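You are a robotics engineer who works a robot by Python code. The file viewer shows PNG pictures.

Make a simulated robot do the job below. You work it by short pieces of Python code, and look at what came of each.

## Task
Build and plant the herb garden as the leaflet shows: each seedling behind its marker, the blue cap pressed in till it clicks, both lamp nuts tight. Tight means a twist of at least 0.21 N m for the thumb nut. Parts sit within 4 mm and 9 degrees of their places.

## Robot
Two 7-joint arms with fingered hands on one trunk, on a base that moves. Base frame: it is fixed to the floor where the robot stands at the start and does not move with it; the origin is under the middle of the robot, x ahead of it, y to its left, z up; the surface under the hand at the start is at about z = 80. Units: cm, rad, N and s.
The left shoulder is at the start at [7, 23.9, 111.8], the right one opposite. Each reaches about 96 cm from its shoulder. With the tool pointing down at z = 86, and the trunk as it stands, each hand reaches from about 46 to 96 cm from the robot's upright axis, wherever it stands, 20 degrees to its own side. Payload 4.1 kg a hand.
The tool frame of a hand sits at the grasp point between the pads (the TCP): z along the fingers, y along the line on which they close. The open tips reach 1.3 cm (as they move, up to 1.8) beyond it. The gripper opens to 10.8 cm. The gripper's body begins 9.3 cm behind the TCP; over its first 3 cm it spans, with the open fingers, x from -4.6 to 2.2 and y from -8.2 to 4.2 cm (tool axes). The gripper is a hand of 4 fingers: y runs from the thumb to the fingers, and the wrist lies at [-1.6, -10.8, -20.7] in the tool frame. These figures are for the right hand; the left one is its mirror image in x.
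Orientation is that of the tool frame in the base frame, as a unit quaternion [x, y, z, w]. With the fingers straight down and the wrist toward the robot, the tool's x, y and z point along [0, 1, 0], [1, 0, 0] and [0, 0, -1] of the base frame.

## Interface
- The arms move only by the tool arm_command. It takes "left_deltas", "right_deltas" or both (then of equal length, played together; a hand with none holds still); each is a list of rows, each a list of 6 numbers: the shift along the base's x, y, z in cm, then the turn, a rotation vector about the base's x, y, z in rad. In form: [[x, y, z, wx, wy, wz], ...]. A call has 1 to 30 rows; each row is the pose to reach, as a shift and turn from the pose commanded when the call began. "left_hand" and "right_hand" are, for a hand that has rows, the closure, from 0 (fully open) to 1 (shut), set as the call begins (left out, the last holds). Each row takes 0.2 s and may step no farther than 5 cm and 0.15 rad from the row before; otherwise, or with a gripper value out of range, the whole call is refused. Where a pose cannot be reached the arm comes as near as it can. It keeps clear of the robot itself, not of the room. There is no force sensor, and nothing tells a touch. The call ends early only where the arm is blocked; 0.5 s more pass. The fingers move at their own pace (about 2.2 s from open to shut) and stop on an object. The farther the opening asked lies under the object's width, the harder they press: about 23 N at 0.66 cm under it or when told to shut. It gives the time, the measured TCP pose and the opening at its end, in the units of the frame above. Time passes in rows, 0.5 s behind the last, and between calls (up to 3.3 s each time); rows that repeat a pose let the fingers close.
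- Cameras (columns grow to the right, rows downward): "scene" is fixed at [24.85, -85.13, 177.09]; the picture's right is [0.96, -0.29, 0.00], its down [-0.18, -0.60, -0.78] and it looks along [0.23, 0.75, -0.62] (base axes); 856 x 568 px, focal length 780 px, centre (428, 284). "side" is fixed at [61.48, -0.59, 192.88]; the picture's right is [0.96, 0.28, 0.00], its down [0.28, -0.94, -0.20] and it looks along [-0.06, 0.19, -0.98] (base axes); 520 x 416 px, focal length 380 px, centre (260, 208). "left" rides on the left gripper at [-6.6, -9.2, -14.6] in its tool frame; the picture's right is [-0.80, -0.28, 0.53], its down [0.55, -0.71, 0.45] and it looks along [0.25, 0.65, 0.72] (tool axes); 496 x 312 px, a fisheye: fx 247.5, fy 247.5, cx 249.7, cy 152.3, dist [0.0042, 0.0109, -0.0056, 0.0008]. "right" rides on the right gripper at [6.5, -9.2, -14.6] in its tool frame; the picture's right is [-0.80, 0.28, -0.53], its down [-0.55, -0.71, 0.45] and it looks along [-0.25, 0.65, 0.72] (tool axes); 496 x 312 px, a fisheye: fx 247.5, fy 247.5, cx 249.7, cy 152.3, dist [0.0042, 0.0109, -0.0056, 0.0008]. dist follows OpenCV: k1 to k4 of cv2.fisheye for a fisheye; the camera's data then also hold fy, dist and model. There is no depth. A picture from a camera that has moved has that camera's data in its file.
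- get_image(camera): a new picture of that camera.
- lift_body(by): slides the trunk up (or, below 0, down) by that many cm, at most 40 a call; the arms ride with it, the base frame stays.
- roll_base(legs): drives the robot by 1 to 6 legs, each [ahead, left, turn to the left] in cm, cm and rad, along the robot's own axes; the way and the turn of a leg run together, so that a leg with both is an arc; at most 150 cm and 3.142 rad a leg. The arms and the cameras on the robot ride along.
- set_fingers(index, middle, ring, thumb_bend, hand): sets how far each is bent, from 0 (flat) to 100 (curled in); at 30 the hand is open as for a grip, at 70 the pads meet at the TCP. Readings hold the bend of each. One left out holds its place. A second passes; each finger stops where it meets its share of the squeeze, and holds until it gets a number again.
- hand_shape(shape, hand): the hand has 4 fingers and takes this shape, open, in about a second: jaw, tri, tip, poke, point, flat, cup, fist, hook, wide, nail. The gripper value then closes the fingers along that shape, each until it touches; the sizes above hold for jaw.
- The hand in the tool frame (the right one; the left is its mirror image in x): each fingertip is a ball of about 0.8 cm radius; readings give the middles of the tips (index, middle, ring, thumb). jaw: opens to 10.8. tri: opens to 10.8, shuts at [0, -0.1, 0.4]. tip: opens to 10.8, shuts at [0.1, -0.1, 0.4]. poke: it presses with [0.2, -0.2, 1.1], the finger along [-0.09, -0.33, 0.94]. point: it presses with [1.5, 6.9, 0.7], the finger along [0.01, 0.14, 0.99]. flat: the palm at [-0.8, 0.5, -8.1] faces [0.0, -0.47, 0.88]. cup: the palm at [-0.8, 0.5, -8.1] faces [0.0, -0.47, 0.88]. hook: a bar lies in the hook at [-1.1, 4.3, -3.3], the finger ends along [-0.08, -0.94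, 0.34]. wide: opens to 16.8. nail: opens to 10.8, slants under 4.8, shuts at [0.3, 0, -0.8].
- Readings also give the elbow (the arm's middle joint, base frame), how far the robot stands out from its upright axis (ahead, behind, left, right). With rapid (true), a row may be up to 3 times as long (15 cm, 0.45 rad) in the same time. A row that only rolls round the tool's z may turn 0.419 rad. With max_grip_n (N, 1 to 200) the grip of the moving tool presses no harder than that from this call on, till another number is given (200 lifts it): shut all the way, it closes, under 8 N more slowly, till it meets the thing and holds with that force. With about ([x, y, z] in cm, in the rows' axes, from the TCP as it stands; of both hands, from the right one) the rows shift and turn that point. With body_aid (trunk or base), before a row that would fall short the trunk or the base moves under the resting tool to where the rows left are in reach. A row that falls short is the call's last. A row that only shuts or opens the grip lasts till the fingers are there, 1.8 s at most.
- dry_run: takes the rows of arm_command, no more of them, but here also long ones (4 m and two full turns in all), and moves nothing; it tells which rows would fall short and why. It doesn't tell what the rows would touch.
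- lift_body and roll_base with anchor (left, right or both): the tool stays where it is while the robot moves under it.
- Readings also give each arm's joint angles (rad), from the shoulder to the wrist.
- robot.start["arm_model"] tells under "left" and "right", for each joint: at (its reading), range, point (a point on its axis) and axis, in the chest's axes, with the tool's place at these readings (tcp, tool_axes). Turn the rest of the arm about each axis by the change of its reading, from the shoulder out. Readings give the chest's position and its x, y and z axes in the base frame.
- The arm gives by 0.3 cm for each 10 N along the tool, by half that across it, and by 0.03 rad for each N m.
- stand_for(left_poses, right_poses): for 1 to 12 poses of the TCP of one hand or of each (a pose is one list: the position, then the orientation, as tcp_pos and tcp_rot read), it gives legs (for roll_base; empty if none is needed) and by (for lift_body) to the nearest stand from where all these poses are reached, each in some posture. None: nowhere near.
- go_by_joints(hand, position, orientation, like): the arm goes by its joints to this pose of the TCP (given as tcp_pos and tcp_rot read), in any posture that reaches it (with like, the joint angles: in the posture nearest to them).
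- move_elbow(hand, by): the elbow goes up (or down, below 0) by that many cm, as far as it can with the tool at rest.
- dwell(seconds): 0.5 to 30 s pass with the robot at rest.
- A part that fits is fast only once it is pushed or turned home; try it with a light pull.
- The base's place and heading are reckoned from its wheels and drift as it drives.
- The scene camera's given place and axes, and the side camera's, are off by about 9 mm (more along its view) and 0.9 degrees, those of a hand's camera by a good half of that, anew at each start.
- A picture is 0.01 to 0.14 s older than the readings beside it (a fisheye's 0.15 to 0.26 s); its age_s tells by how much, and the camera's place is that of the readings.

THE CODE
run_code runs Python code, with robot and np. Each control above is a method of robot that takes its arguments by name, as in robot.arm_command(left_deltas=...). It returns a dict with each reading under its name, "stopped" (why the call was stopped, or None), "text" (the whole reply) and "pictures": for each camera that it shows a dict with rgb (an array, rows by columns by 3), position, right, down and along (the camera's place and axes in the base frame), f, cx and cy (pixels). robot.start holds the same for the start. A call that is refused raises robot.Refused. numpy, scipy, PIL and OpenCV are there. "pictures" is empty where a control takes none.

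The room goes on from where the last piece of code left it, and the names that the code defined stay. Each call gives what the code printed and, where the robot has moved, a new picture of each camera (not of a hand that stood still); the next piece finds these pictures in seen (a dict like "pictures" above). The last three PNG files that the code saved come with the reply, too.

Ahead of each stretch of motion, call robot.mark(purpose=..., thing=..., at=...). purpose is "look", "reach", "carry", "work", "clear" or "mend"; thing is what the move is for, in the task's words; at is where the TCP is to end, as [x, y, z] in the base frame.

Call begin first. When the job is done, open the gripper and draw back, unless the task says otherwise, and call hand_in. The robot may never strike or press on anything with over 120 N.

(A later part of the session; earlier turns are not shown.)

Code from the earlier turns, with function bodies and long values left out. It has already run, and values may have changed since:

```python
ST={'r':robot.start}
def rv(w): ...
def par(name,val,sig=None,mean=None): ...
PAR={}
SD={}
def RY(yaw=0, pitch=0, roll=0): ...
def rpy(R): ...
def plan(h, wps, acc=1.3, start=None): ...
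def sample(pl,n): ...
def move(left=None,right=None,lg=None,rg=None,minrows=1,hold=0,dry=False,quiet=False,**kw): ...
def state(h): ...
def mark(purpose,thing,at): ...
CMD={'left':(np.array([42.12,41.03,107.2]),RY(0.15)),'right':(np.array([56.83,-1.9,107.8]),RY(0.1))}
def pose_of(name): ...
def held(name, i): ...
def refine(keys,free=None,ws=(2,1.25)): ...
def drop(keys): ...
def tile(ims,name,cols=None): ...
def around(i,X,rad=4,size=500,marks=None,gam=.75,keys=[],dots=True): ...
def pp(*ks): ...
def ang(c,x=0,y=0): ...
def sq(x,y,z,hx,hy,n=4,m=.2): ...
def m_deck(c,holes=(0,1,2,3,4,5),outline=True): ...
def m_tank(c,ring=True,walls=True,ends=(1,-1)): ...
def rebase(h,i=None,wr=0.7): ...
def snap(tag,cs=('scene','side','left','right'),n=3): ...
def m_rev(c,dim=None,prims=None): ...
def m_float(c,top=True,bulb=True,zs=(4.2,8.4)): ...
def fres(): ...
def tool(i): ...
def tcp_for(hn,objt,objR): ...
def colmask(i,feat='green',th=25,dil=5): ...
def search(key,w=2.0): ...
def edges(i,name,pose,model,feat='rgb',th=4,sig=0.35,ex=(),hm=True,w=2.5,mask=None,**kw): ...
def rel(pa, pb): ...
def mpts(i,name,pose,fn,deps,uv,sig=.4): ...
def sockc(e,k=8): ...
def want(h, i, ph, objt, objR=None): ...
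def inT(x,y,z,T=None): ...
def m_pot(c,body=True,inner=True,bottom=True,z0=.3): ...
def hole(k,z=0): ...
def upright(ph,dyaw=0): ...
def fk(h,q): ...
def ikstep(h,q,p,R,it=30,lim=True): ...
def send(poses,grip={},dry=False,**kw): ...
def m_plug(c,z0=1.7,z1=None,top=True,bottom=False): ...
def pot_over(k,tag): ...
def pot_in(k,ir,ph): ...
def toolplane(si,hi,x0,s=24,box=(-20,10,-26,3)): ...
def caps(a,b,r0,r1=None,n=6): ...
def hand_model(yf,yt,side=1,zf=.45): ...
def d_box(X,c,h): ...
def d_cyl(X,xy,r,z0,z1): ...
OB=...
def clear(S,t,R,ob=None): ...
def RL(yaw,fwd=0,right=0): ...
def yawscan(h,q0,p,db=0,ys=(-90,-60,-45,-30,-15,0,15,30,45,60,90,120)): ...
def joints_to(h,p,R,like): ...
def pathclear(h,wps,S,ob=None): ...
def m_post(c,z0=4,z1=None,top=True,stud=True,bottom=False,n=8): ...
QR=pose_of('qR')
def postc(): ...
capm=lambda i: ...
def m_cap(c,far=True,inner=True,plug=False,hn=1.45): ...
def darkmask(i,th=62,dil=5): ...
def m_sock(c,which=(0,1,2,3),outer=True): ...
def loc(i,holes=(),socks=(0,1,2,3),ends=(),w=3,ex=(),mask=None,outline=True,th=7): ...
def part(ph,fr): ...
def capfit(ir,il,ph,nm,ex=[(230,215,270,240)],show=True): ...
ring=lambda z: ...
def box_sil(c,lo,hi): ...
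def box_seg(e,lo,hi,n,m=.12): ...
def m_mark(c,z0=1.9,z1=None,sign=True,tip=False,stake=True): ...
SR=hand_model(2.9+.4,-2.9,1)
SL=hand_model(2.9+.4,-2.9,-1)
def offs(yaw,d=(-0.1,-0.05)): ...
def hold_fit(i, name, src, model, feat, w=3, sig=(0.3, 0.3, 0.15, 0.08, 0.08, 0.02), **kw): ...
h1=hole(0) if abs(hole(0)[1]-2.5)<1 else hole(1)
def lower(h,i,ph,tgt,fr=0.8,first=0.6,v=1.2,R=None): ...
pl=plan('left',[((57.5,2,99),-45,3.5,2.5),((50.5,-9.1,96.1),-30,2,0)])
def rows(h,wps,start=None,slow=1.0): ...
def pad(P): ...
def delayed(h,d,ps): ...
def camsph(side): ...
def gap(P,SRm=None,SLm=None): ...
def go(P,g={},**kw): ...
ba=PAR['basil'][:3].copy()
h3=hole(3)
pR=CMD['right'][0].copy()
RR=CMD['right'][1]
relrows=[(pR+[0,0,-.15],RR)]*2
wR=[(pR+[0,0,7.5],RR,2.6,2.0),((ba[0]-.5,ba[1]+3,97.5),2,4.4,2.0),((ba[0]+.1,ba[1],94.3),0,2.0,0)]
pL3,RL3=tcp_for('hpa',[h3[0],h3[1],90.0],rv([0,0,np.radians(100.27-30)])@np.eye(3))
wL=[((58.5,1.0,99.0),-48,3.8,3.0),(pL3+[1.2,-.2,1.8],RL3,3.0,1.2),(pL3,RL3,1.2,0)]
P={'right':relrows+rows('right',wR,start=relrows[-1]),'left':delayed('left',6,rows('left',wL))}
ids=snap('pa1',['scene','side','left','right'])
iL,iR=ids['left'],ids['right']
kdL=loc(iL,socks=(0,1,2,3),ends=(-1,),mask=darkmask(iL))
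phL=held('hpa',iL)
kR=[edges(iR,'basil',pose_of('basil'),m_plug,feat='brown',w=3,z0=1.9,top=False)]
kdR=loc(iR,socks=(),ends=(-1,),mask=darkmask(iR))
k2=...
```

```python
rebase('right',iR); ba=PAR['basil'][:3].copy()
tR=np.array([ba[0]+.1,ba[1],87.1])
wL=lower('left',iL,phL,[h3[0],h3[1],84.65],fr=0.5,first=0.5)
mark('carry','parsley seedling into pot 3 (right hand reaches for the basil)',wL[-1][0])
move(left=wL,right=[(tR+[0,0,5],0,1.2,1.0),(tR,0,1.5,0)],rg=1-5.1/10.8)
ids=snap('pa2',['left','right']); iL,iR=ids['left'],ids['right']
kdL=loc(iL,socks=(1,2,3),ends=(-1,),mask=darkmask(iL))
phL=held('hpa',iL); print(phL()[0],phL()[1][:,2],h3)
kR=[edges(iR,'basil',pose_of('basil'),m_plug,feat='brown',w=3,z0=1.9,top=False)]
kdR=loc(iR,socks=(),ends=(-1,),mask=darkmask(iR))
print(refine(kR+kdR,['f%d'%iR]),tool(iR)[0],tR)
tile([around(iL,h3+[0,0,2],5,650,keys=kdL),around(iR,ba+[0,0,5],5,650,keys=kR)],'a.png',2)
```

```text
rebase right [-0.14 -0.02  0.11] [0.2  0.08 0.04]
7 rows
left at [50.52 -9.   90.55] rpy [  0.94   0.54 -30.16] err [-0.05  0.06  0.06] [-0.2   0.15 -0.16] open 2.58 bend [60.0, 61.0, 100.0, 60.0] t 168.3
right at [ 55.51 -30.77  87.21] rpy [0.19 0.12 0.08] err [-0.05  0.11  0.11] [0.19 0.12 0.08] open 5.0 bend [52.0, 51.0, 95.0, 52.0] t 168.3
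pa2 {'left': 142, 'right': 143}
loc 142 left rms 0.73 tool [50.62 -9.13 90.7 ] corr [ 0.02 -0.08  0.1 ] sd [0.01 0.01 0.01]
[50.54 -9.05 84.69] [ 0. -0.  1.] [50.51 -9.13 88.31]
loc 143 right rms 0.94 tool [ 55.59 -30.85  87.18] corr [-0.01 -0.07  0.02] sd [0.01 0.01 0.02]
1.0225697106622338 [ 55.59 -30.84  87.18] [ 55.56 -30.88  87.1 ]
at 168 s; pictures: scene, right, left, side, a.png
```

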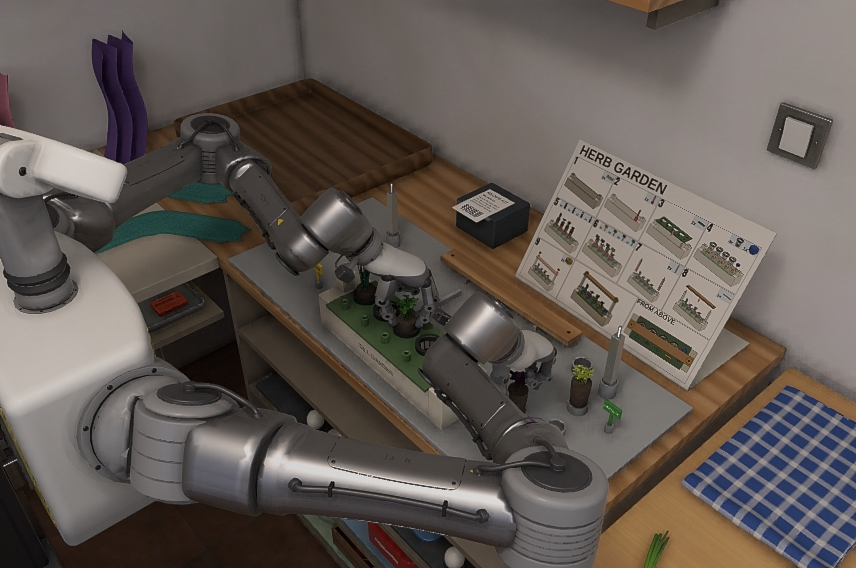

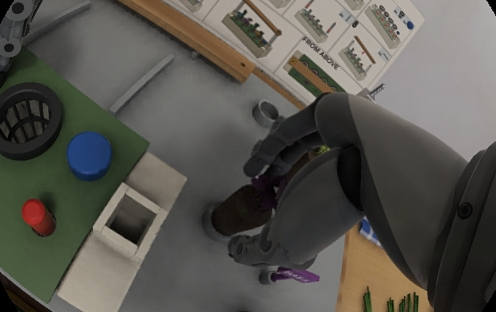

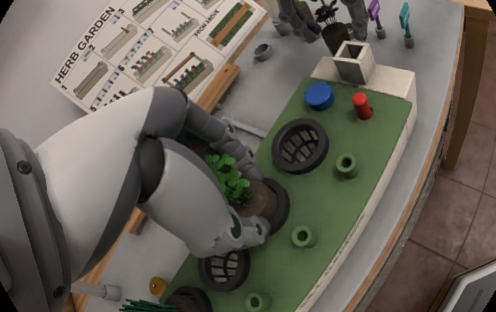

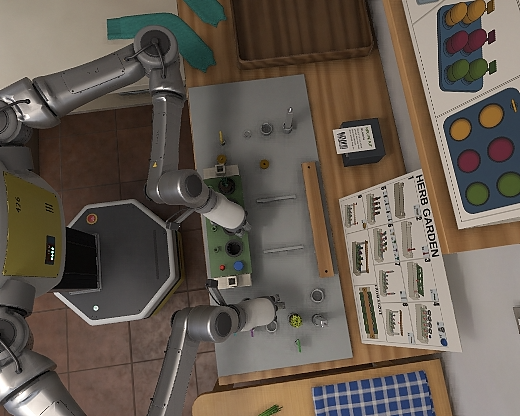

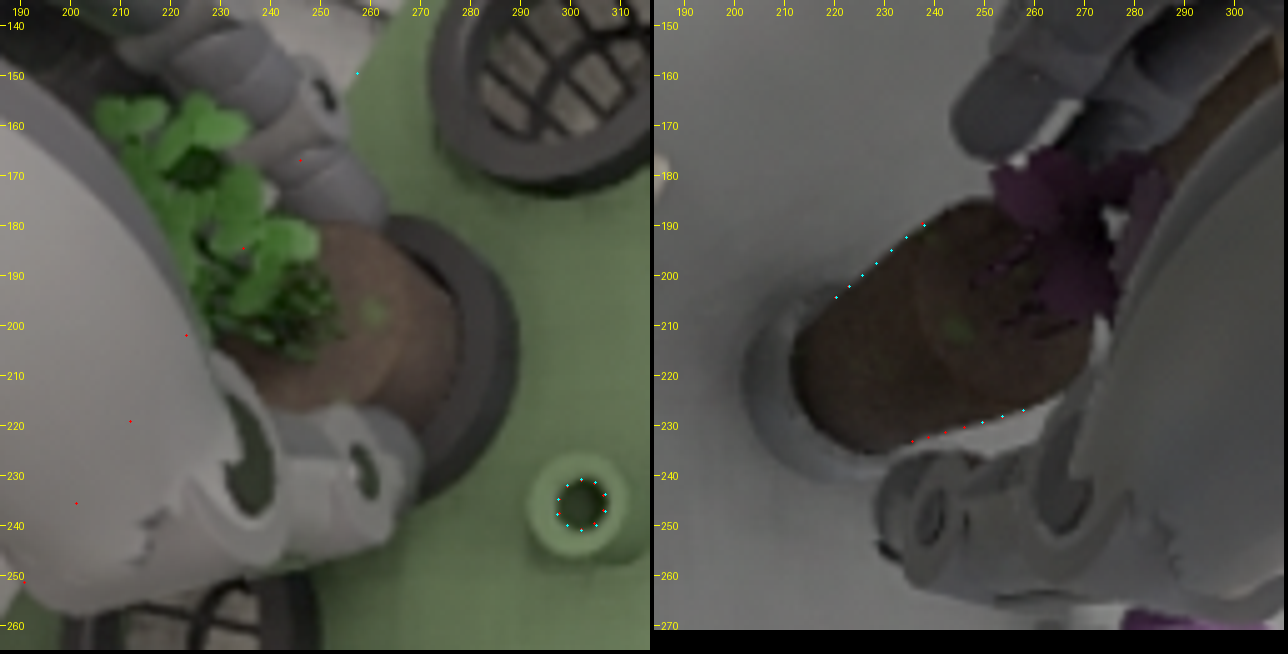

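```python
mark('reach','basil seedling (left hand lets go of the parsley)',tR)
r=send({'right':[CMD['right']]*3,'left':[(CMD['left'][0]+[0,0,-.1],CMD['left'][1])]*2+[(CMD['left'][0]+[0,0,.4],CMD['left'][1])]},{'right':1,'left':1-4.6/10.8},max_grip_n=9)
state('right'); state('left')
ids=snap('ba1',['left','right']); iL,iR=ids['left'],ids['right']
kdR=loc(iR,socks=(),ends=(-1,),mask=darkmask(iR)); kdL=loc(iL,socks=(1,2,3),ends=(-1,),mask=darkmask(iL))
phR,kR=hold_fit(iR,'hba',pose_of('basil'),m_plug,'brown',z0=1.9,top=False)
tile([around(iL,h3+[0,0,2],5,650,keys=kdL),around(iR,ba+[0,0,5],5,650,keys=kR)],'a.png',2)
```

```text
right at [ 55.51 -30.77  87.22] rpy [0.25 0.03 0.08] err [-0.06  0.11  0.12] [0.25 0.03 0.08] open 2.75 bend [60.0, 60.0, 95.0, 60.0] t 169.5
left at [50.63 -8.99 90.99] rpy [  0.94   0.54 -30.16] err [0.07 0.07 0.1 ] [-0.2   0.15 -0.16] open 4.31 bend [53.0, 54.0, 99.0, 55.0] t 169.5
ba1 {'left': 144, 'right': 145}
loc 145 right rms 1.08 tool [ 55.6  -30.83  87.16] corr [ 0.   -0.05 -0.01] sd [0.01 0.01 0.03]
loc 144 left rms 0.74 tool [50.57 -9.07 90.92] corr [-0.   -0.07 -0.04] sd [0.01 0.01 0.02]
init check [ 0. -0.  0.]
hba rms 0.48 [-0.11 -0.01 -5.82] [ 0.06  0.52 -0.02] sd [0.28 0.13 0.15] [1.91 4.21 1.15]
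at 169 s; pictures: scene, right, left, side, a.png
```

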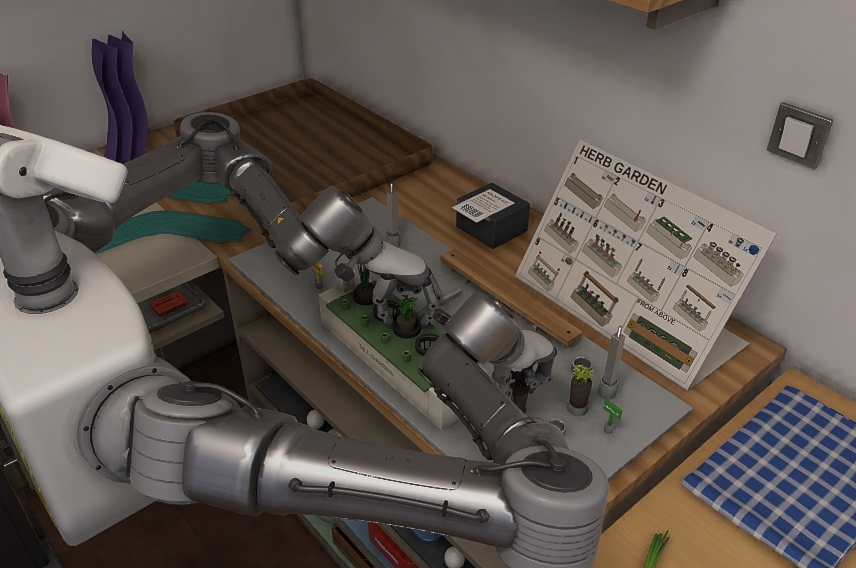

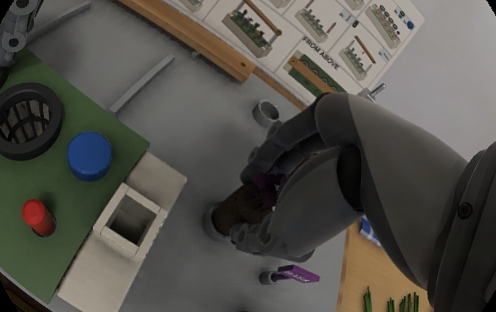

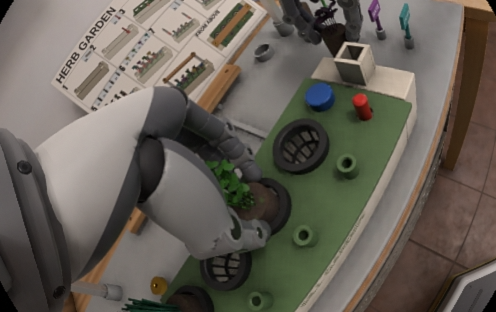

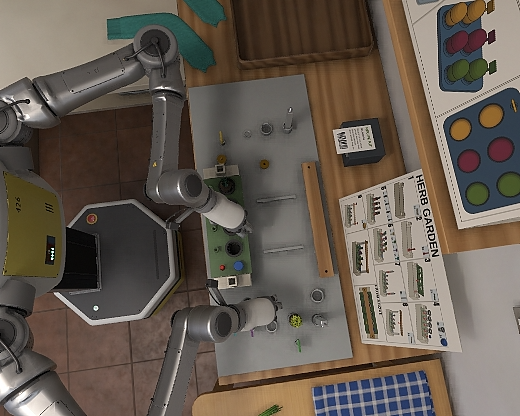

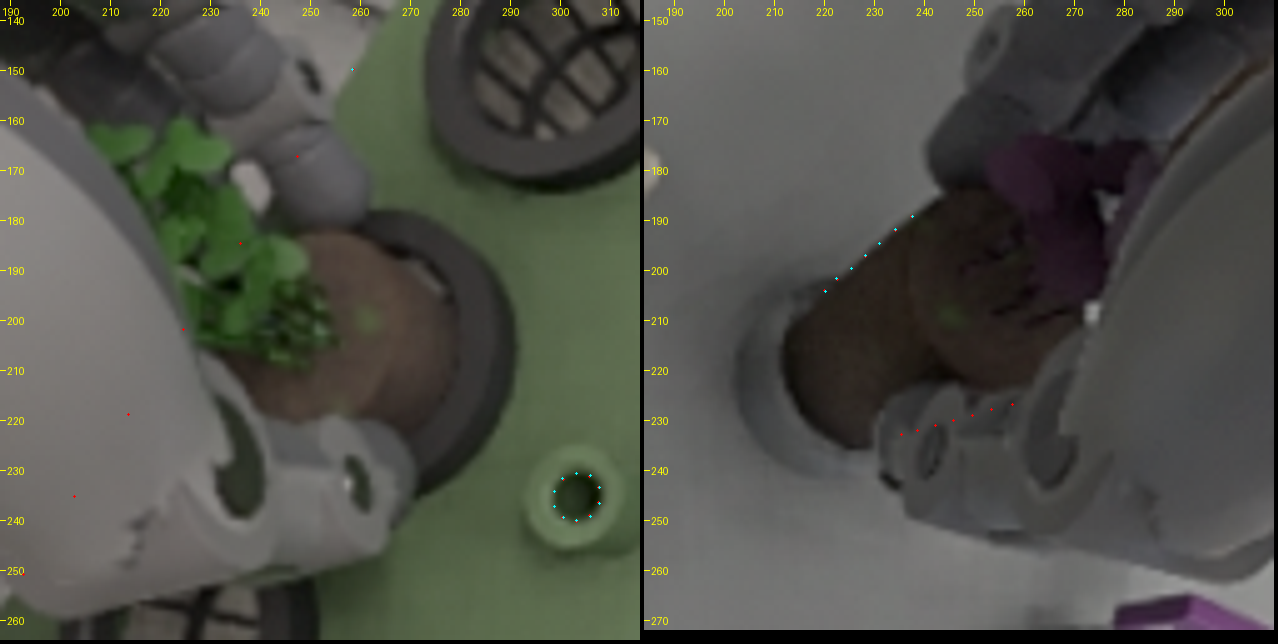

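```python
rebase('right',iR); rebase('left',iL,0)
h2=hole(2); ye=PAR['yellow'][:3].copy()
pR=CMD['right'][0].copy(); pL=CMD['left'][0].copy()
p2,R2=tcp_for('hba',[h2[0],h2[1],90.1],rv([0,0,np.radians(15)])); print(p2,rpy(R2))
wR=[(pR+[0,0,3.0],0,1.3,0.8),(pR+[0.5,1,10.3],0,3.0,2.5),((56.2,-7,98.0),12,4.2,3.0),(p2+[0.6,-.1,1.6],R2,2.4,1.0),(p2,R2,1.1,0)]
wL=[(pL+[0,0,7.3],CMD['left'][1],2.8,2.0),((52.5,6,99.3),-15,4.2,3.0),((ye[0],ye[1]-.5,95),0,4.0,2.0),((ye[0],ye[1],91.3),0,1.8,0)]
P={'right':rows('right',wR),'left':rows('left',wL)}
print({h:len(v) for h,v in P.items()},gap(pad(P)))
assert gap(pad(P)).min()>4
mark('carry','basil seedling to pot 2',p2)
go(P)
ids=snap('ba2',['scene','side','left','right']); iL,iR=ids['left'],ids['right']
kdR=loc(iR,socks=(0,1,2),ends=(1,),mask=darkmask(iR)); kdL=loc(iL,socks=(0,1),ends=(1,),mask=darkmask(iL))
phR=held('hba',iR); par('hba',PAR['hba'].copy(),[.3,.3,.15,.06,.06,.02])
k1=[edges(iR,'hba',phR,m_plug,feat='brown',w=3,z0=.3,z1=4.5,top=False,bottom=True),edges(iL,'hba',phR,m_plug,feat='brown',w=3,z0=.3,z1=4.5,top=False,bottom=True)]
print(refine(k1,['hba'])); print(PAR['hba'][:3],np.degrees(PAR['hba'][3:]),phR()[0],phR()[1][:,2],h2)
kY=[edges(iL,'yellow',pose_of('yellow'),m_mark,feat='chroma',w=3)]
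tile([around(iR,phR()[0]+[0,0,2],5,550,keys=k1+kdR),around(iL,phR()[0]+[0,0,2],5,550,keys=k1+kdL),around(iL,ye+[0,0,3.5],4,550,keys=kY),around(ids['scene'],h2+[0,0,2],9,550)],'a.png',2)
```

```text
rebase right [0.04 0.05 0.06] [0.04 0.   0.02]
rebase left [ 0.   -0.01  0.03] [ 0.    0.15 -0.3 ]
[50.65 -3.3  95.92] [-0.06 -0.52 15.02]
{'right': 17, 'left': 16} [10.3 10.4 10.6 11.1 11.9 13.2 14.1 13.6 12.  10.4  9.4  9.4  8.8  8.3  7.7  7.4  7.1]
17 rows
right at [50.72 -3.33 95.96] rpy [-0.01 -0.51 15.18] err [ 0.07 -0.03  0.04] [0.04 0.02 0.15] open 2.59 bend [60.0, 60.0, 100.0, 61.0] t 174.2
left at [50.34 18.78 91.39] rpy [-0.19 -0.13 -0.17] err [-0.1   0.1   0.09] [-0.19 -0.12 -0.17] open 4.69 bend [52.0, 53.0, 95.0, 52.0] t 174.2
ba2 {'scene': 146, 'side': 147, 'left': 148, 'right': 149}
loc 149 right rms 0.84 tool [50.81 -3.22 95.84] corr [ 0.06  0.12 -0.09] sd [0.02 0.01 0.02]
loc 148 left rms 0.79 tool [50.47 18.87 91.3 ] corr [ 0.13  0.12 -0.12] sd [0.02 0.01 0.04]
1.3761278920033715
[-0.05 -0.02 -5.87] [ 0.24  1.28 -0.08] [50.81 -3.25 89.97] [0.01 0.   1.  ] [50.59 -3.33 88.29]
at 174 s; pictures: scene, right, left, side, a.png
```

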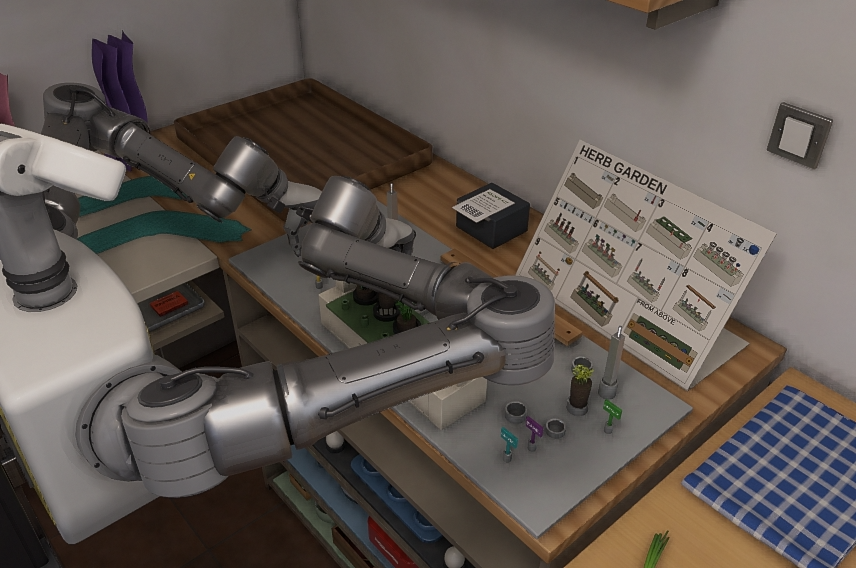

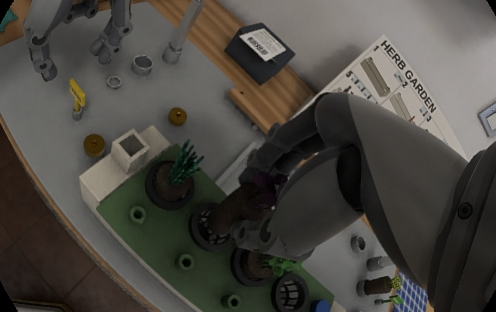

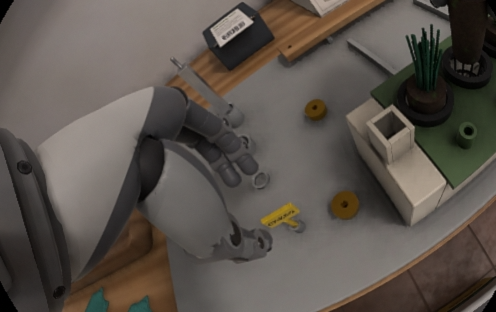

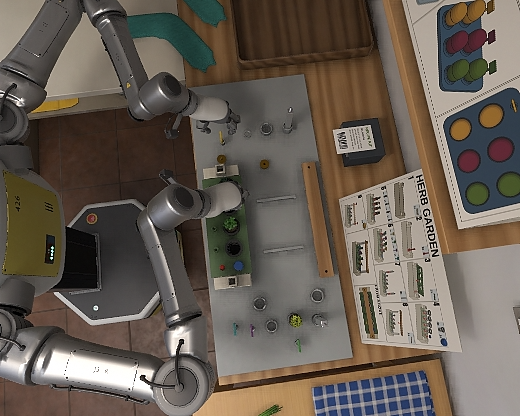

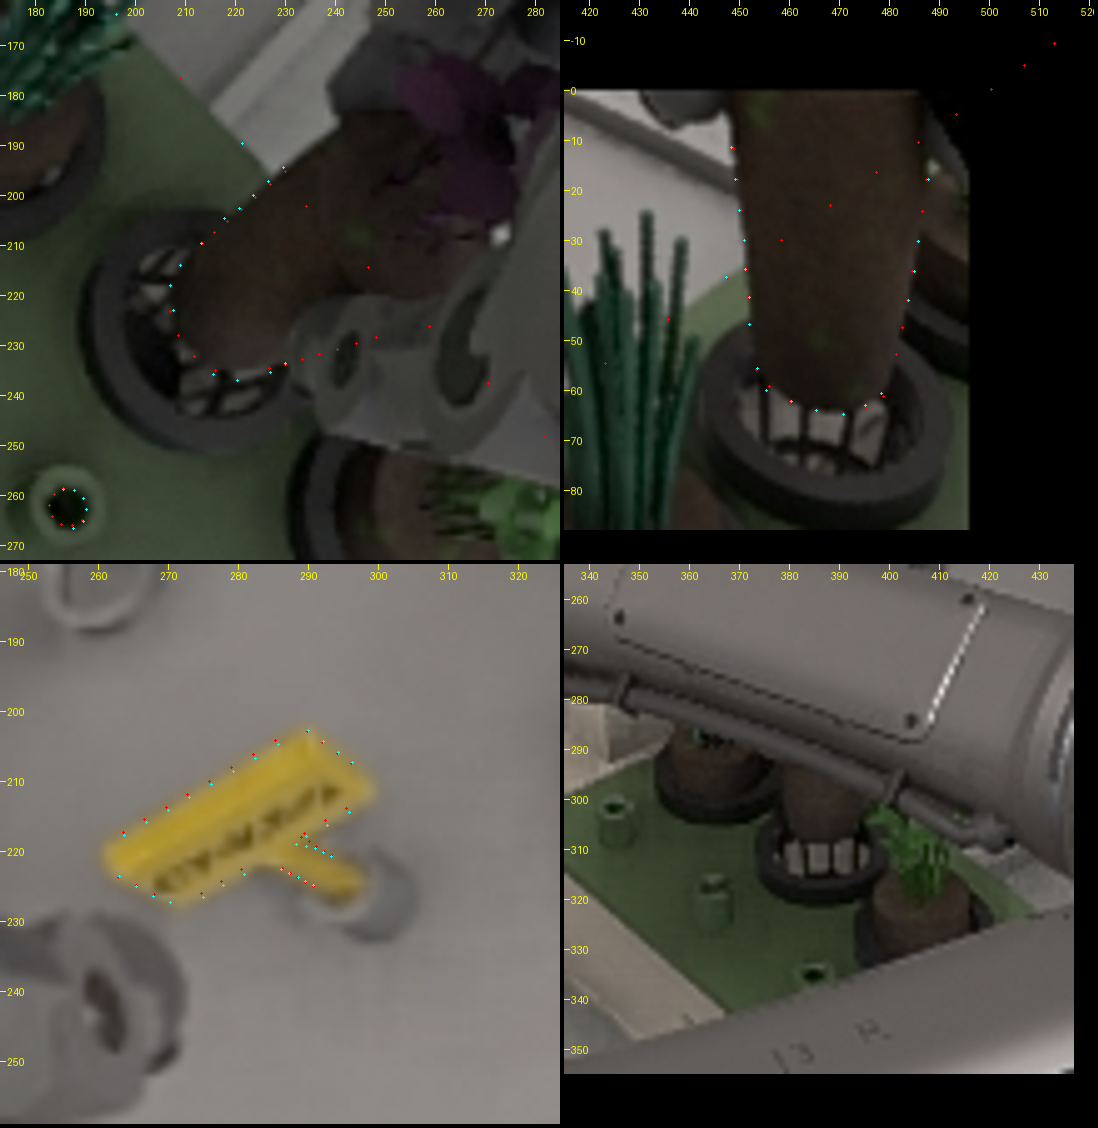

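```python
kY=[edges(iL,'yellow',pose_of('yellow'),m_mark,feat='chroma',w=3),edges(iR,'yellow',pose_of('yellow'),m_mark,feat='chroma',w=3)]
print(refine(kY,['yellow'])); print(PAR['yellow'][:3],np.degrees(PAR['yellow'][3:]),SD['yellow'][:3],np.degrees(SD['yellow'][3:]),PAR['mdim'])
par('qL',np.array([71.0,20.6,81.25,0,0,0]),[.5,.5,.15,.02,.02,.3]); QL=pose_of('qL')
kQ=[edges(iL,'qL',QL,m_post,w=3),edges(iR,'qL',QL,m_post,w=3,top=False,stud=False),edges(146,'qL',QL,m_post,w=2,z0=8),edges(132,'qL',QL,m_post,w=2,z0=10.5),edges(120,'qL',QL,m_post,w=2)]
print(refine(kQ,['qL'])); print(PAR['qL'][:3],np.degrees(PAR['qL'][3:]),SD['qL'][:3],np.degrees(SD['qL'][3:]),PAR['qdim'])
qc=PAR['qL'][:3]+[0,0,7.5]
tile([around(iL,ye+[0,0,3.5],4,500,keys=kY),around(iR,ye+[0,0,3.5],4,500,keys=kY),around(iL,qc,8,500,keys=kQ),around(iR,qc,8,500,keys=kQ),around(120,qc,8,500,keys=kQ),around(iL,PAR['nut2'][:3],3,500)],'a.png',3)
```

```text
1.2184333880984353
[50.43 18.68 81.11] [0.07 0.57 0.72] [0.02 0.02 0.01] [0.28 0.19 0.23] [5.83 1.92 1.55 0.21 0.26]
1.3992021141996391
[71.12 20.82 80.99] [-0.29  0.48  1.62] [0.08 0.05 0.02] [0.25 0.37 1.14] [ 0.78 12.79  0.3  14.77]
at 174 s; pictures: a.png
```

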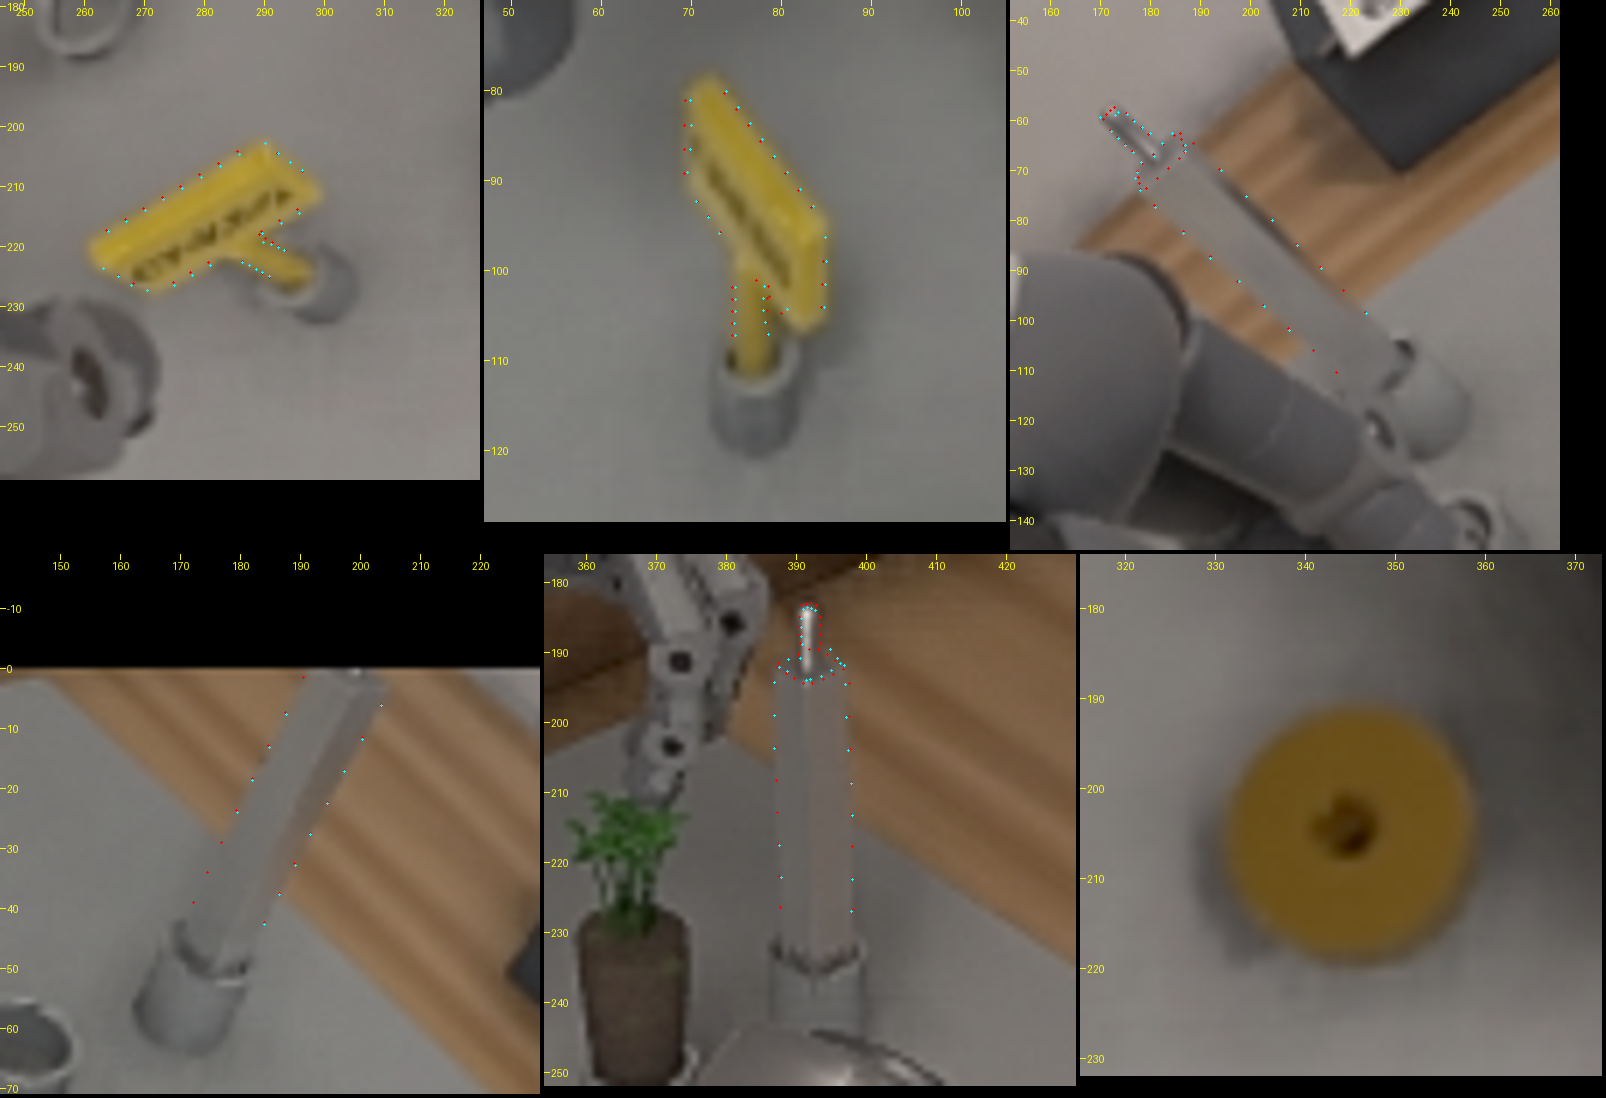

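```python
rebase('left',iL); ye=PAR['yellow'][:3].copy(); yt=ye+pose_of('yellow')()[1]@[0,0,5.0]
tL=np.array([yt[0]+.08,yt[1],86.45])
wR=lower('right',iR,phR,[h2[0],h2[1],84.75],fr=0.5,first=0.4)
mark('carry','basil seedling into pot 2 (left hand reaches for the yellow marker)',wR[-1][0])
move(right=wR,left=[(tL+[0,0,2.8],0.5,1.0,.8),(tL,0.5,1.0,0)],lg=1-2.0/10.8)
ids=snap('ba3',['left','right']); iL,iR=ids['left'],ids['right']
kdR=loc(iR,socks=(0,1,2),ends=(1,),mask=darkmask(iR)); kdL=loc(iL,socks=(),ends=(1,),mask=darkmask(iL))
phR=held('hba',iR); print(phR()[0],h2)
kY=[edges(iL,'yellow',pose_of('yellow'),m_mark,feat='chroma',w=3)]
print(refine(kY+kdL,['f%d'%iL]),tool(iL)[0],tL,ST['r']['left_fingertips'])
tile([around(iR,h2+[0,0,2],5,550,keys=kdR),around(iL,ye+[0,0,4],4,550,keys=kY),around(iR,ye+[0,0,4],4,550)],'a.png',3)
```

```text
rebase left [0.03 0.19 0.  ] [-0.12 -0.11  0.13]
6 rows
left at [50.55 18.44 86.28] rpy [0.1  0.48 0.24] err [-0.01 -0.23 -0.17] [ 0.1   0.48 -0.26] open 2.07 bend [66.0, 64.0, 96.0, 63.0] t 175.8
right at [50.48 -3.54 90.62] rpy [-0.17 -0.97 15.18] err [ 0.08 -0.15 -0.08] [-0.01 -0.05  0.15] open 2.66 bend [61.0, 60.0, 100.0, 61.0] t 175.8
ba3 {'left': 150, 'right': 151}
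loc 151 right rms 0.98 tool [50.57 -3.45 90.61] corr [ 0.1  -0.02 -0.01] sd [0.01 0.01 0.02]
loc 150 left rms 0.97 tool [50.6  18.48 86.41] corr [0.03 0.03 0.11] sd [0.02 0.01 0.03]
[50.63 -3.48 84.74] [50.59 -3.33 88.29]
0.8834402414612896 [50.59 18.48 86.4 ] [50.56 18.68 86.45] [[-0.93, 1.47, 0.23], [0.96, 1.61, 0.37], [2.7, -0.8, -6.07], [-0.03, -1.52, 0.23]]
at 176 s; pictures: scene, right, left, side, a.png
```

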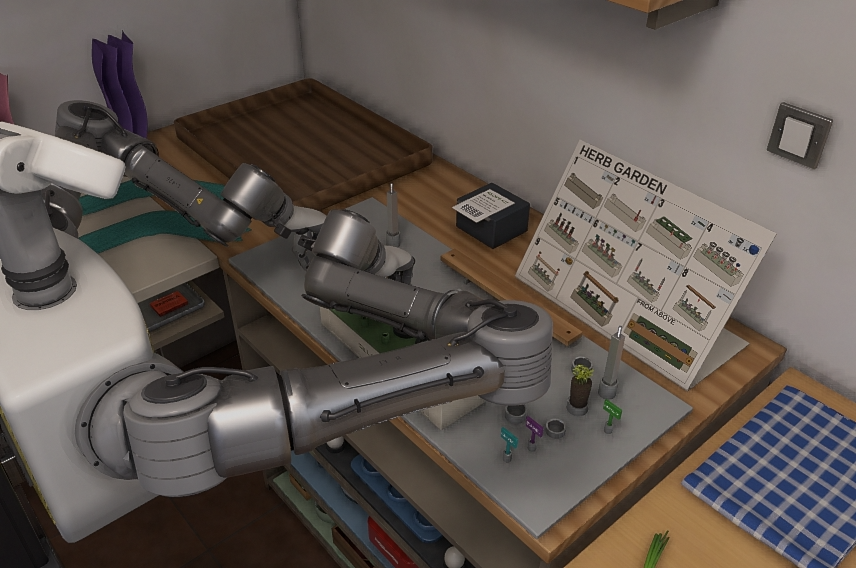

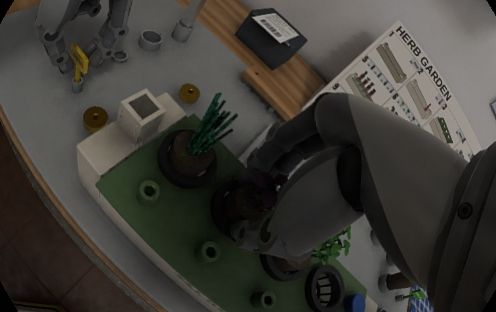

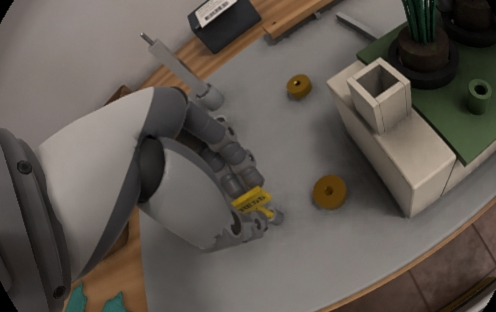

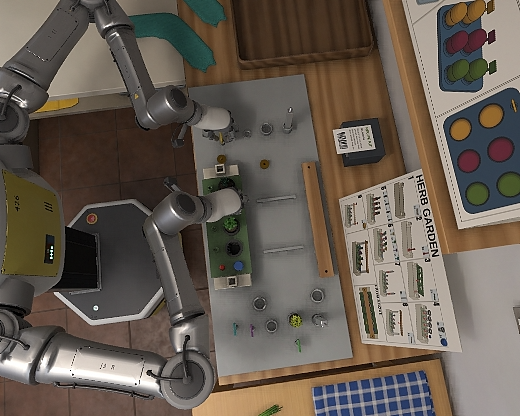

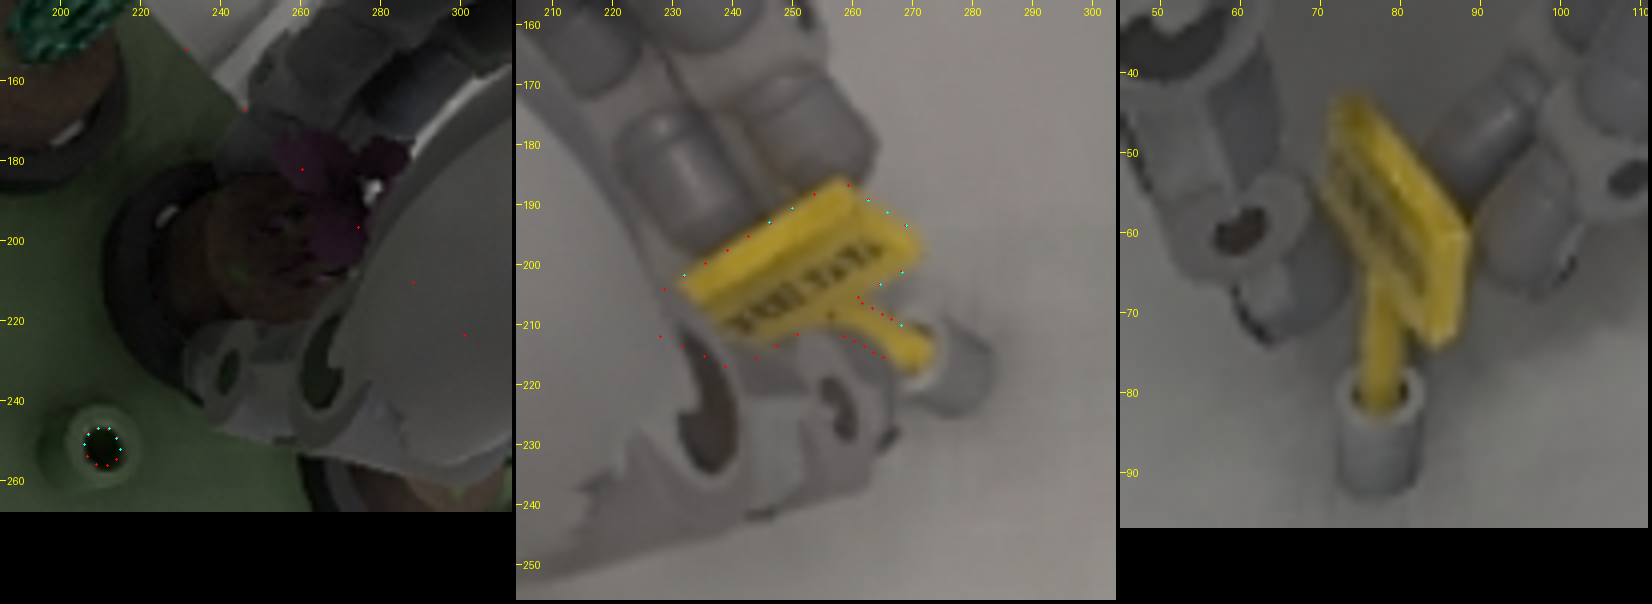

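```python
mark('reach','yellow marker (right hand lets go of the basil)',tL)
pL=CMD['left'][0]+[-0.05,0.2,0]; pR=CMD['right'][0]
r=send({'left':[(pL,CMD['left'][1])]*4,'right':[(pR+[0,.08,-.1],CMD['right'][1])]*3+[(pR+[0,.08,.4],CMD['right'][1])]},{'left':1,'right':1-4.7/10.8},max_grip_n=6)
state('right'); state('left'); print(r['left_fingertips'])
ids=snap('ye1',['left','right']); iL,iR=ids['left'],ids['right']
kdR=loc(iR,socks=(0,1,2),ends=(1,),mask=darkmask(iR)); kdL=loc(iL,socks=(),ends=(1,),mask=darkmask(iL))
phL,kY=hold_fit(iL,'hye',pose_of('yellow'),m_mark,'chroma',sig=(.3,.3,.15,.08,.08,.1))
kY+=[edges(iR,'hye',phL,m_mark,feat='chroma',w=3)]
print(refine(kY,['hye']),PAR['hye'][:3],np.degrees(PAR['hye'][3:]),phL()[0])
tile([around(iR,h2+[0,0,2],5,550,keys=kdR),around(iL,ye+[0,0,4],4,550,keys=kY),around(iR,ye+[0,0,4],4,550,keys=kY)],'a.png',3)
```

```text
right at [50.33 -3.52 91.07] rpy [-0.23 -1.12 15.08] err [-0.06 -0.21 -0.03] [-0.02 -0.21  0.05] open 4.65 bend [52.0, 52.0, 97.0, 54.0] t 177.2
left at [50.57 18.7  86.38] rpy [0.13 0.22 0.34] err [ 0.06 -0.18 -0.07] [ 0.13  0.22 -0.16] open 0.12 bend [69.0, 70.0, 97.0, 69.0] t 177.2
[[-0.91, 0.74, 0.5], [1.01, 0.77, 0.38], [2.7, -0.76, -6.28], [-0.06, -0.94, 0.3]]
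ye1 {'left': 152, 'right': 153}
loc 153 right rms 0.93 tool [50.55 -3.39 90.84] corr [ 0.21  0.08 -0.27] sd [0.01 0.01 0.02]
loc 152 left rms 1.30 tool [50.57 18.72 86.43] corr [0.11 0.02 0.05] sd [0.03 0.01 0.03]
init check [0. 0. 0.]
hye rms 0.04 [-0.05  0.03 -5.3 ] [-1.36  1.75  1.14] sd [0.22 0.17 0.15] [3.93 3.36 5.51]
0.5844292426021799 [-0.22 -0.18 -5.2 ] [-3.24  0.85  7.21] [50.33 18.57 81.24]
at 177 s; pictures: scene, right, left, side, a.png
```

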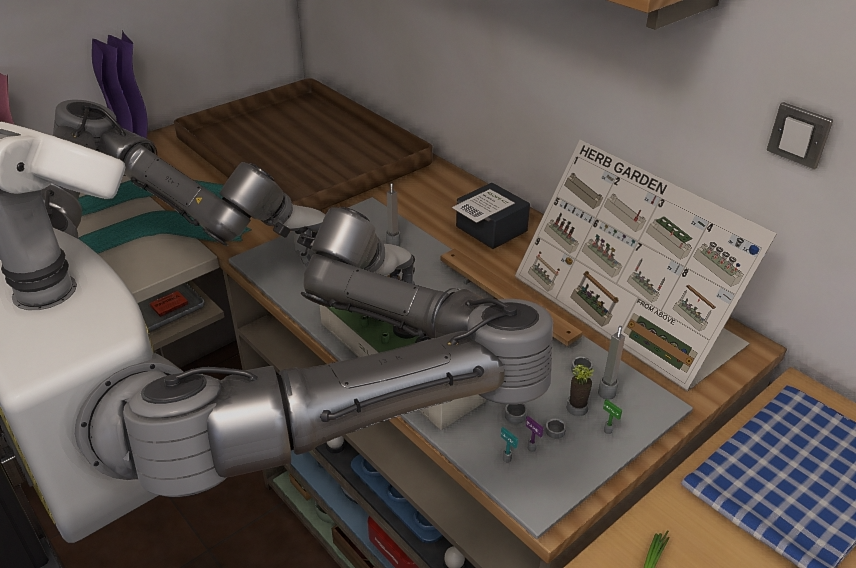

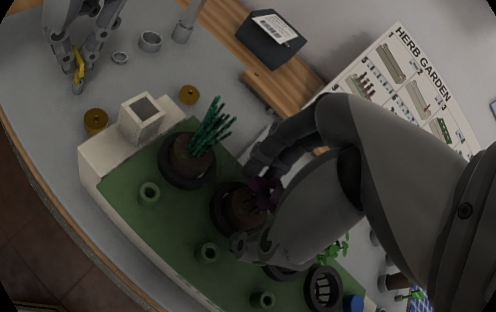

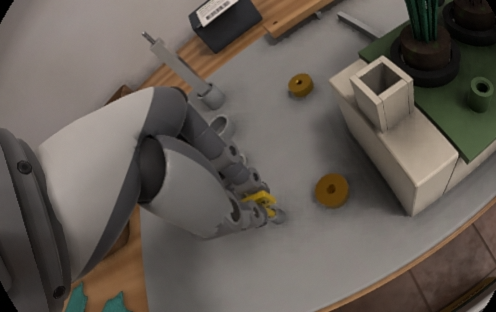

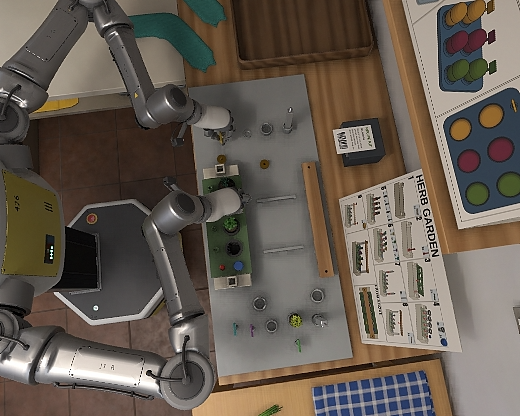

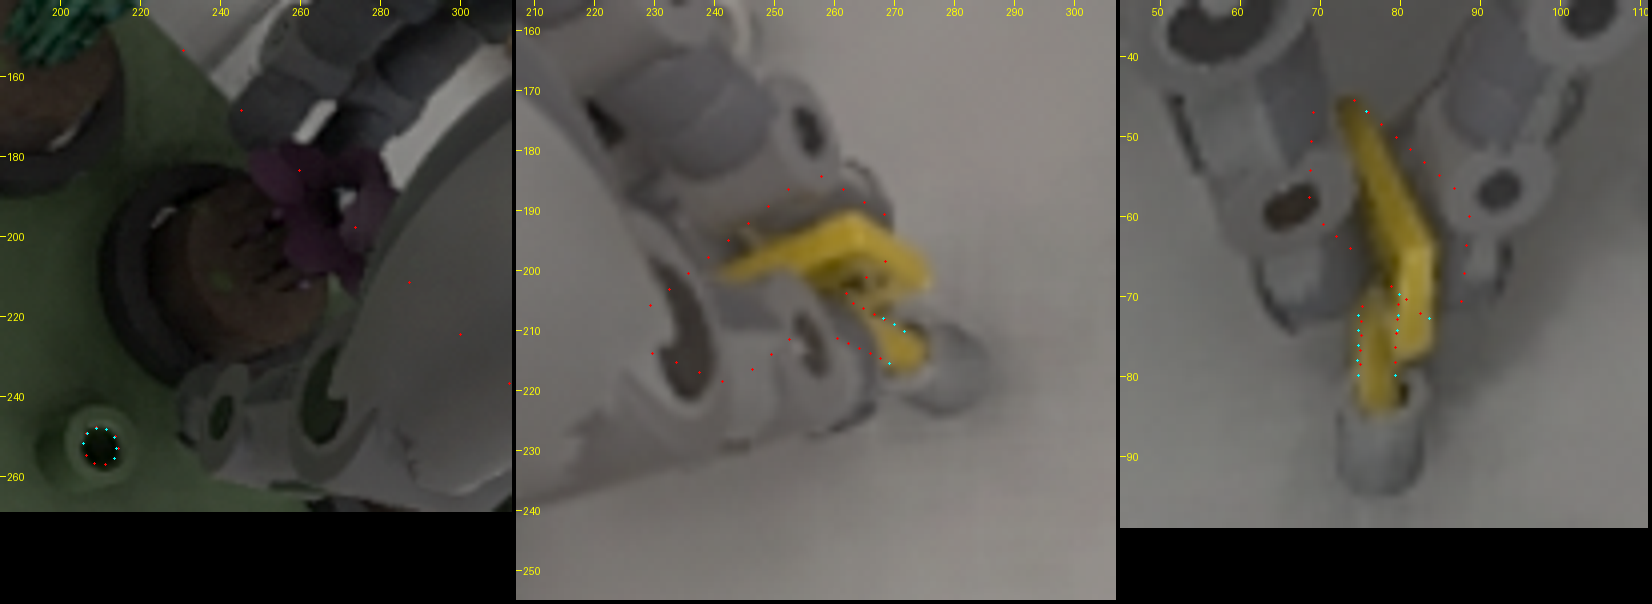

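```python
th=PAR['thyme'][:3].copy(); print(th)
ob={k:OB[k] for k in ('postR','markers','leaflet','tank')}
for y in (-45,-30,60,75,85,95,105): print(y,clear(SR,np.array([th[0],th[1],87.2]),RY(y),ob))
rebase('right',iR,0); rebase('left',iL,0)
pR=CMD['right'][0].copy(); pL=CMD['left'][0].copy()
tT=np.array([th[0],th[1],87.15])+offs(90,(-.1,0))
wR=[(pR+[0,0,6.3],CMD['right'][1],2.6,2.0),((tT[0]-2.5,tT[1]+4,97.5),80,4.2,3.0),(tT+[0,0,6.5],90,2.0,0)]
print(pathclear('right',wR+[(tT,90,1,0)],SR,ob))
print(move(right=wR+[(tT,90,1,0)],dry=True)['text'])
q=ST['r']['right_joint angles']; print(q)
print(yawscan('right',np.array(q),tT,ys=(15,30,45,60,75,90,100)))
```

```text
[ 64.57 -36.37  81.31]
-45 {'postR': 0.9, 'markers': 0.9, 'leaflet': 15.6, 'tank': 9.2}
-30 {'postR': 0.5, 'markers': 1.8, 'leaflet': 15.2, 'tank': 9.7}
60 {'postR': 0.8, 'markers': 1.4, 'leaflet': 16.2, 'tank': 11.8}
75 {'postR': 1.5, 'markers': 0.6, 'leaflet': 16.9, 'tank': 10.8}
85 {'postR': 1.6, 'markers': 0.3, 'leaflet': 17.4, 'tank': 10.2}
95 {'postR': 1.5, 'markers': 0.3, 'leaflet': 17.9, 'tank': 9.7}
105 {'postR': 1.4, 'markers': 0.5, 'leaflet': 17.6, 'tank': 9.4}
rebase right [ 0.16 -0.08 -0.26] [-0.07 -0.05  0.12]
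rebase left [ 0.06 -0.16 -0.02] [ 0.34  0.29 -0.04]
{'postR': 1.6, 'markers': 0.4, 'leaflet': 17.6, 'tank': 1.3}
23 rows: every row is in reach
right fingertips at the last pose, as now bent (base frame): [[71.4, -4.4, 87.0], [73.2, -3.6, 87.0], [76.4, -6.4, 93.7], [75.2, -9.7, 87.1]]
every row is in reach
right fingertips at the last pose, as now bent (base frame): [[71.4, -4.4, 87.0], [73.2, -3.6, 87.0], [76.4, -6.4, 93.7], [75.2, -9.7, 87.1]]
[1.431, 0.684, -1.435, 2.21, 0.771, -1.447, 1.646]
15:ok 30:ok 45:ok 60:ok 75:ok 90:ok 100:ok
at 177 s; pictures: scene, side
```

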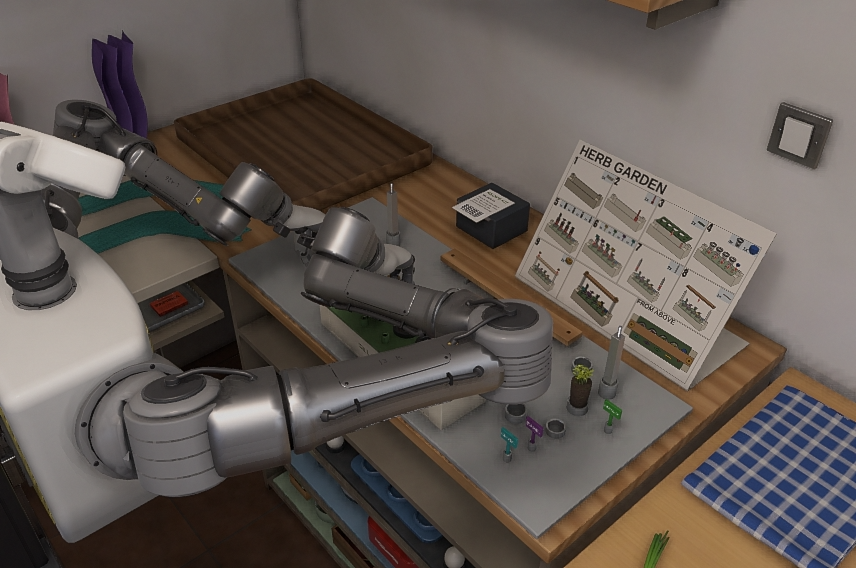

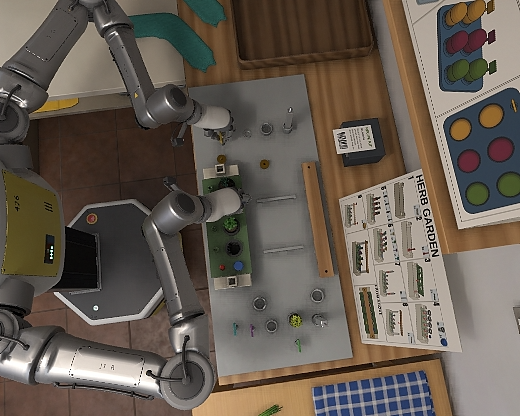

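```python
S42=hand_model(2.65+.4,-2.65,1)
for y in (60,65,68,72,75): print(y,clear(S42,np.array([th[0],th[1],87.15]),RY(y),ob))
YT=68
tT=np.array([th[0],th[1],87.15])+offs(YT,(-.1,0))
wR=[(pR+[0,0,6.3],CMD['right'][1],2.6,2.0),((tT[0]-2.5,tT[1]+4,97.2),YT-6,4.2,3.0),(tT+[0,0,6.2],YT,2.0,0)]
wL=[(pL+[0,0,2.6],CMD['left'][1],0.8,.6),((49.0,17.5,96.5),4,1.6,0)]
P={'right':rows('right',wR),'left':rows('left',wL)}
print({h:len(v) for h,v in P.items()},gap(pad(P)))
mark('reach','last seedling (yellow-green)',tT)
go(P)
ids=snap('th1',['scene','side','left','right']); iL,iR=ids['left'],ids['right']
kR=[edges(iR,'thyme',pose_of('thyme'),m_plug,feat='brown',w=3,z0=1.9,top=False)]
kq=[edges(iR,'qR',QR,m_post,w=2.5,top=False,stud=False)]
kdR=loc(iR,socks=(),ends=(-1,),mask=darkmask(iR))
print(refine(kR+kdR,['f%d'%iR,'thyme']),tool(iR)[0],PAR['thyme'])
kdL=loc(iL,socks=(0,1),ends=(1,),mask=darkmask(iL)); phL=held('hye',iL)
tile([around(iR,th+[0,0,4],6,550,keys=kR),around(iL,phL()[0]+[0,0,3],4,550),around(ids['scene'],phL()[0]+[0,0,3],5,550),around(ids['scene'],h2+[0,0,2],9,550)],'a.png',2)
```

```text
60 {'postR': 0.8, 'markers': 1.4, 'leaflet': 16.3, 'tank': 11.8}
65 {'postR': 1.1, 'markers': 1.2, 'leaflet': 16.6, 'tank': 11.4}
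68 {'postR': 1.2, 'markers': 1.0, 'leaflet': 16.7, 'tank': 11.2}
72 {'postR': 1.4, 'markers': 0.9, 'leaflet': 16.8, 'tank': 11.0}
75 {'postR': 1.5, 'markers': 0.8, 'leaflet': 16.9, 'tank': 10.8}
{'right': 16, 'left': 9} [ 7.1  7.4  8.1  9.6 11.7 15.5 20.  24.8 29.8 34.9 38.6 41.1 43.5 45.3 46.8 47.4]
16 rows
right at [ 64.5  -36.25  93.5 ] rpy [-0.12 -0.23 67.95] err [-0.1   0.03  0.15] [ 0.17 -0.2  -0.05] open 4.67 bend [53.0, 52.0, 95.0, 53.0] t 181.6
left at [48.98 17.41 96.68] rpy [0.2  0.12 3.9 ] err [-0.02 -0.09  0.18] [ 0.19  0.13 -0.1 ] open 0.04 bend [69.0, 70.0, 100.0, 69.0] t 181.6
th1 {'scene': 154, 'side': 155, 'left': 156, 'right': 157}
loc 157 right rms 1.13 tool [ 64.52 -36.18  93.22] corr [ 0.01  0.12 -0.3 ] sd [0.03 0.02 0.04]
0.738892481118037 [ 64.51 -36.2   93.24] [ 64.57 -36.39  81.3   -0.    -0.     0.  ]
loc 156 left rms 1.11 tool [49.01 17.53 96.69] corr [0.07 0.08 0.04] sd [0.02 0.01 0.04]
at 182 s; pictures: scene, right, left, side, a.png
```

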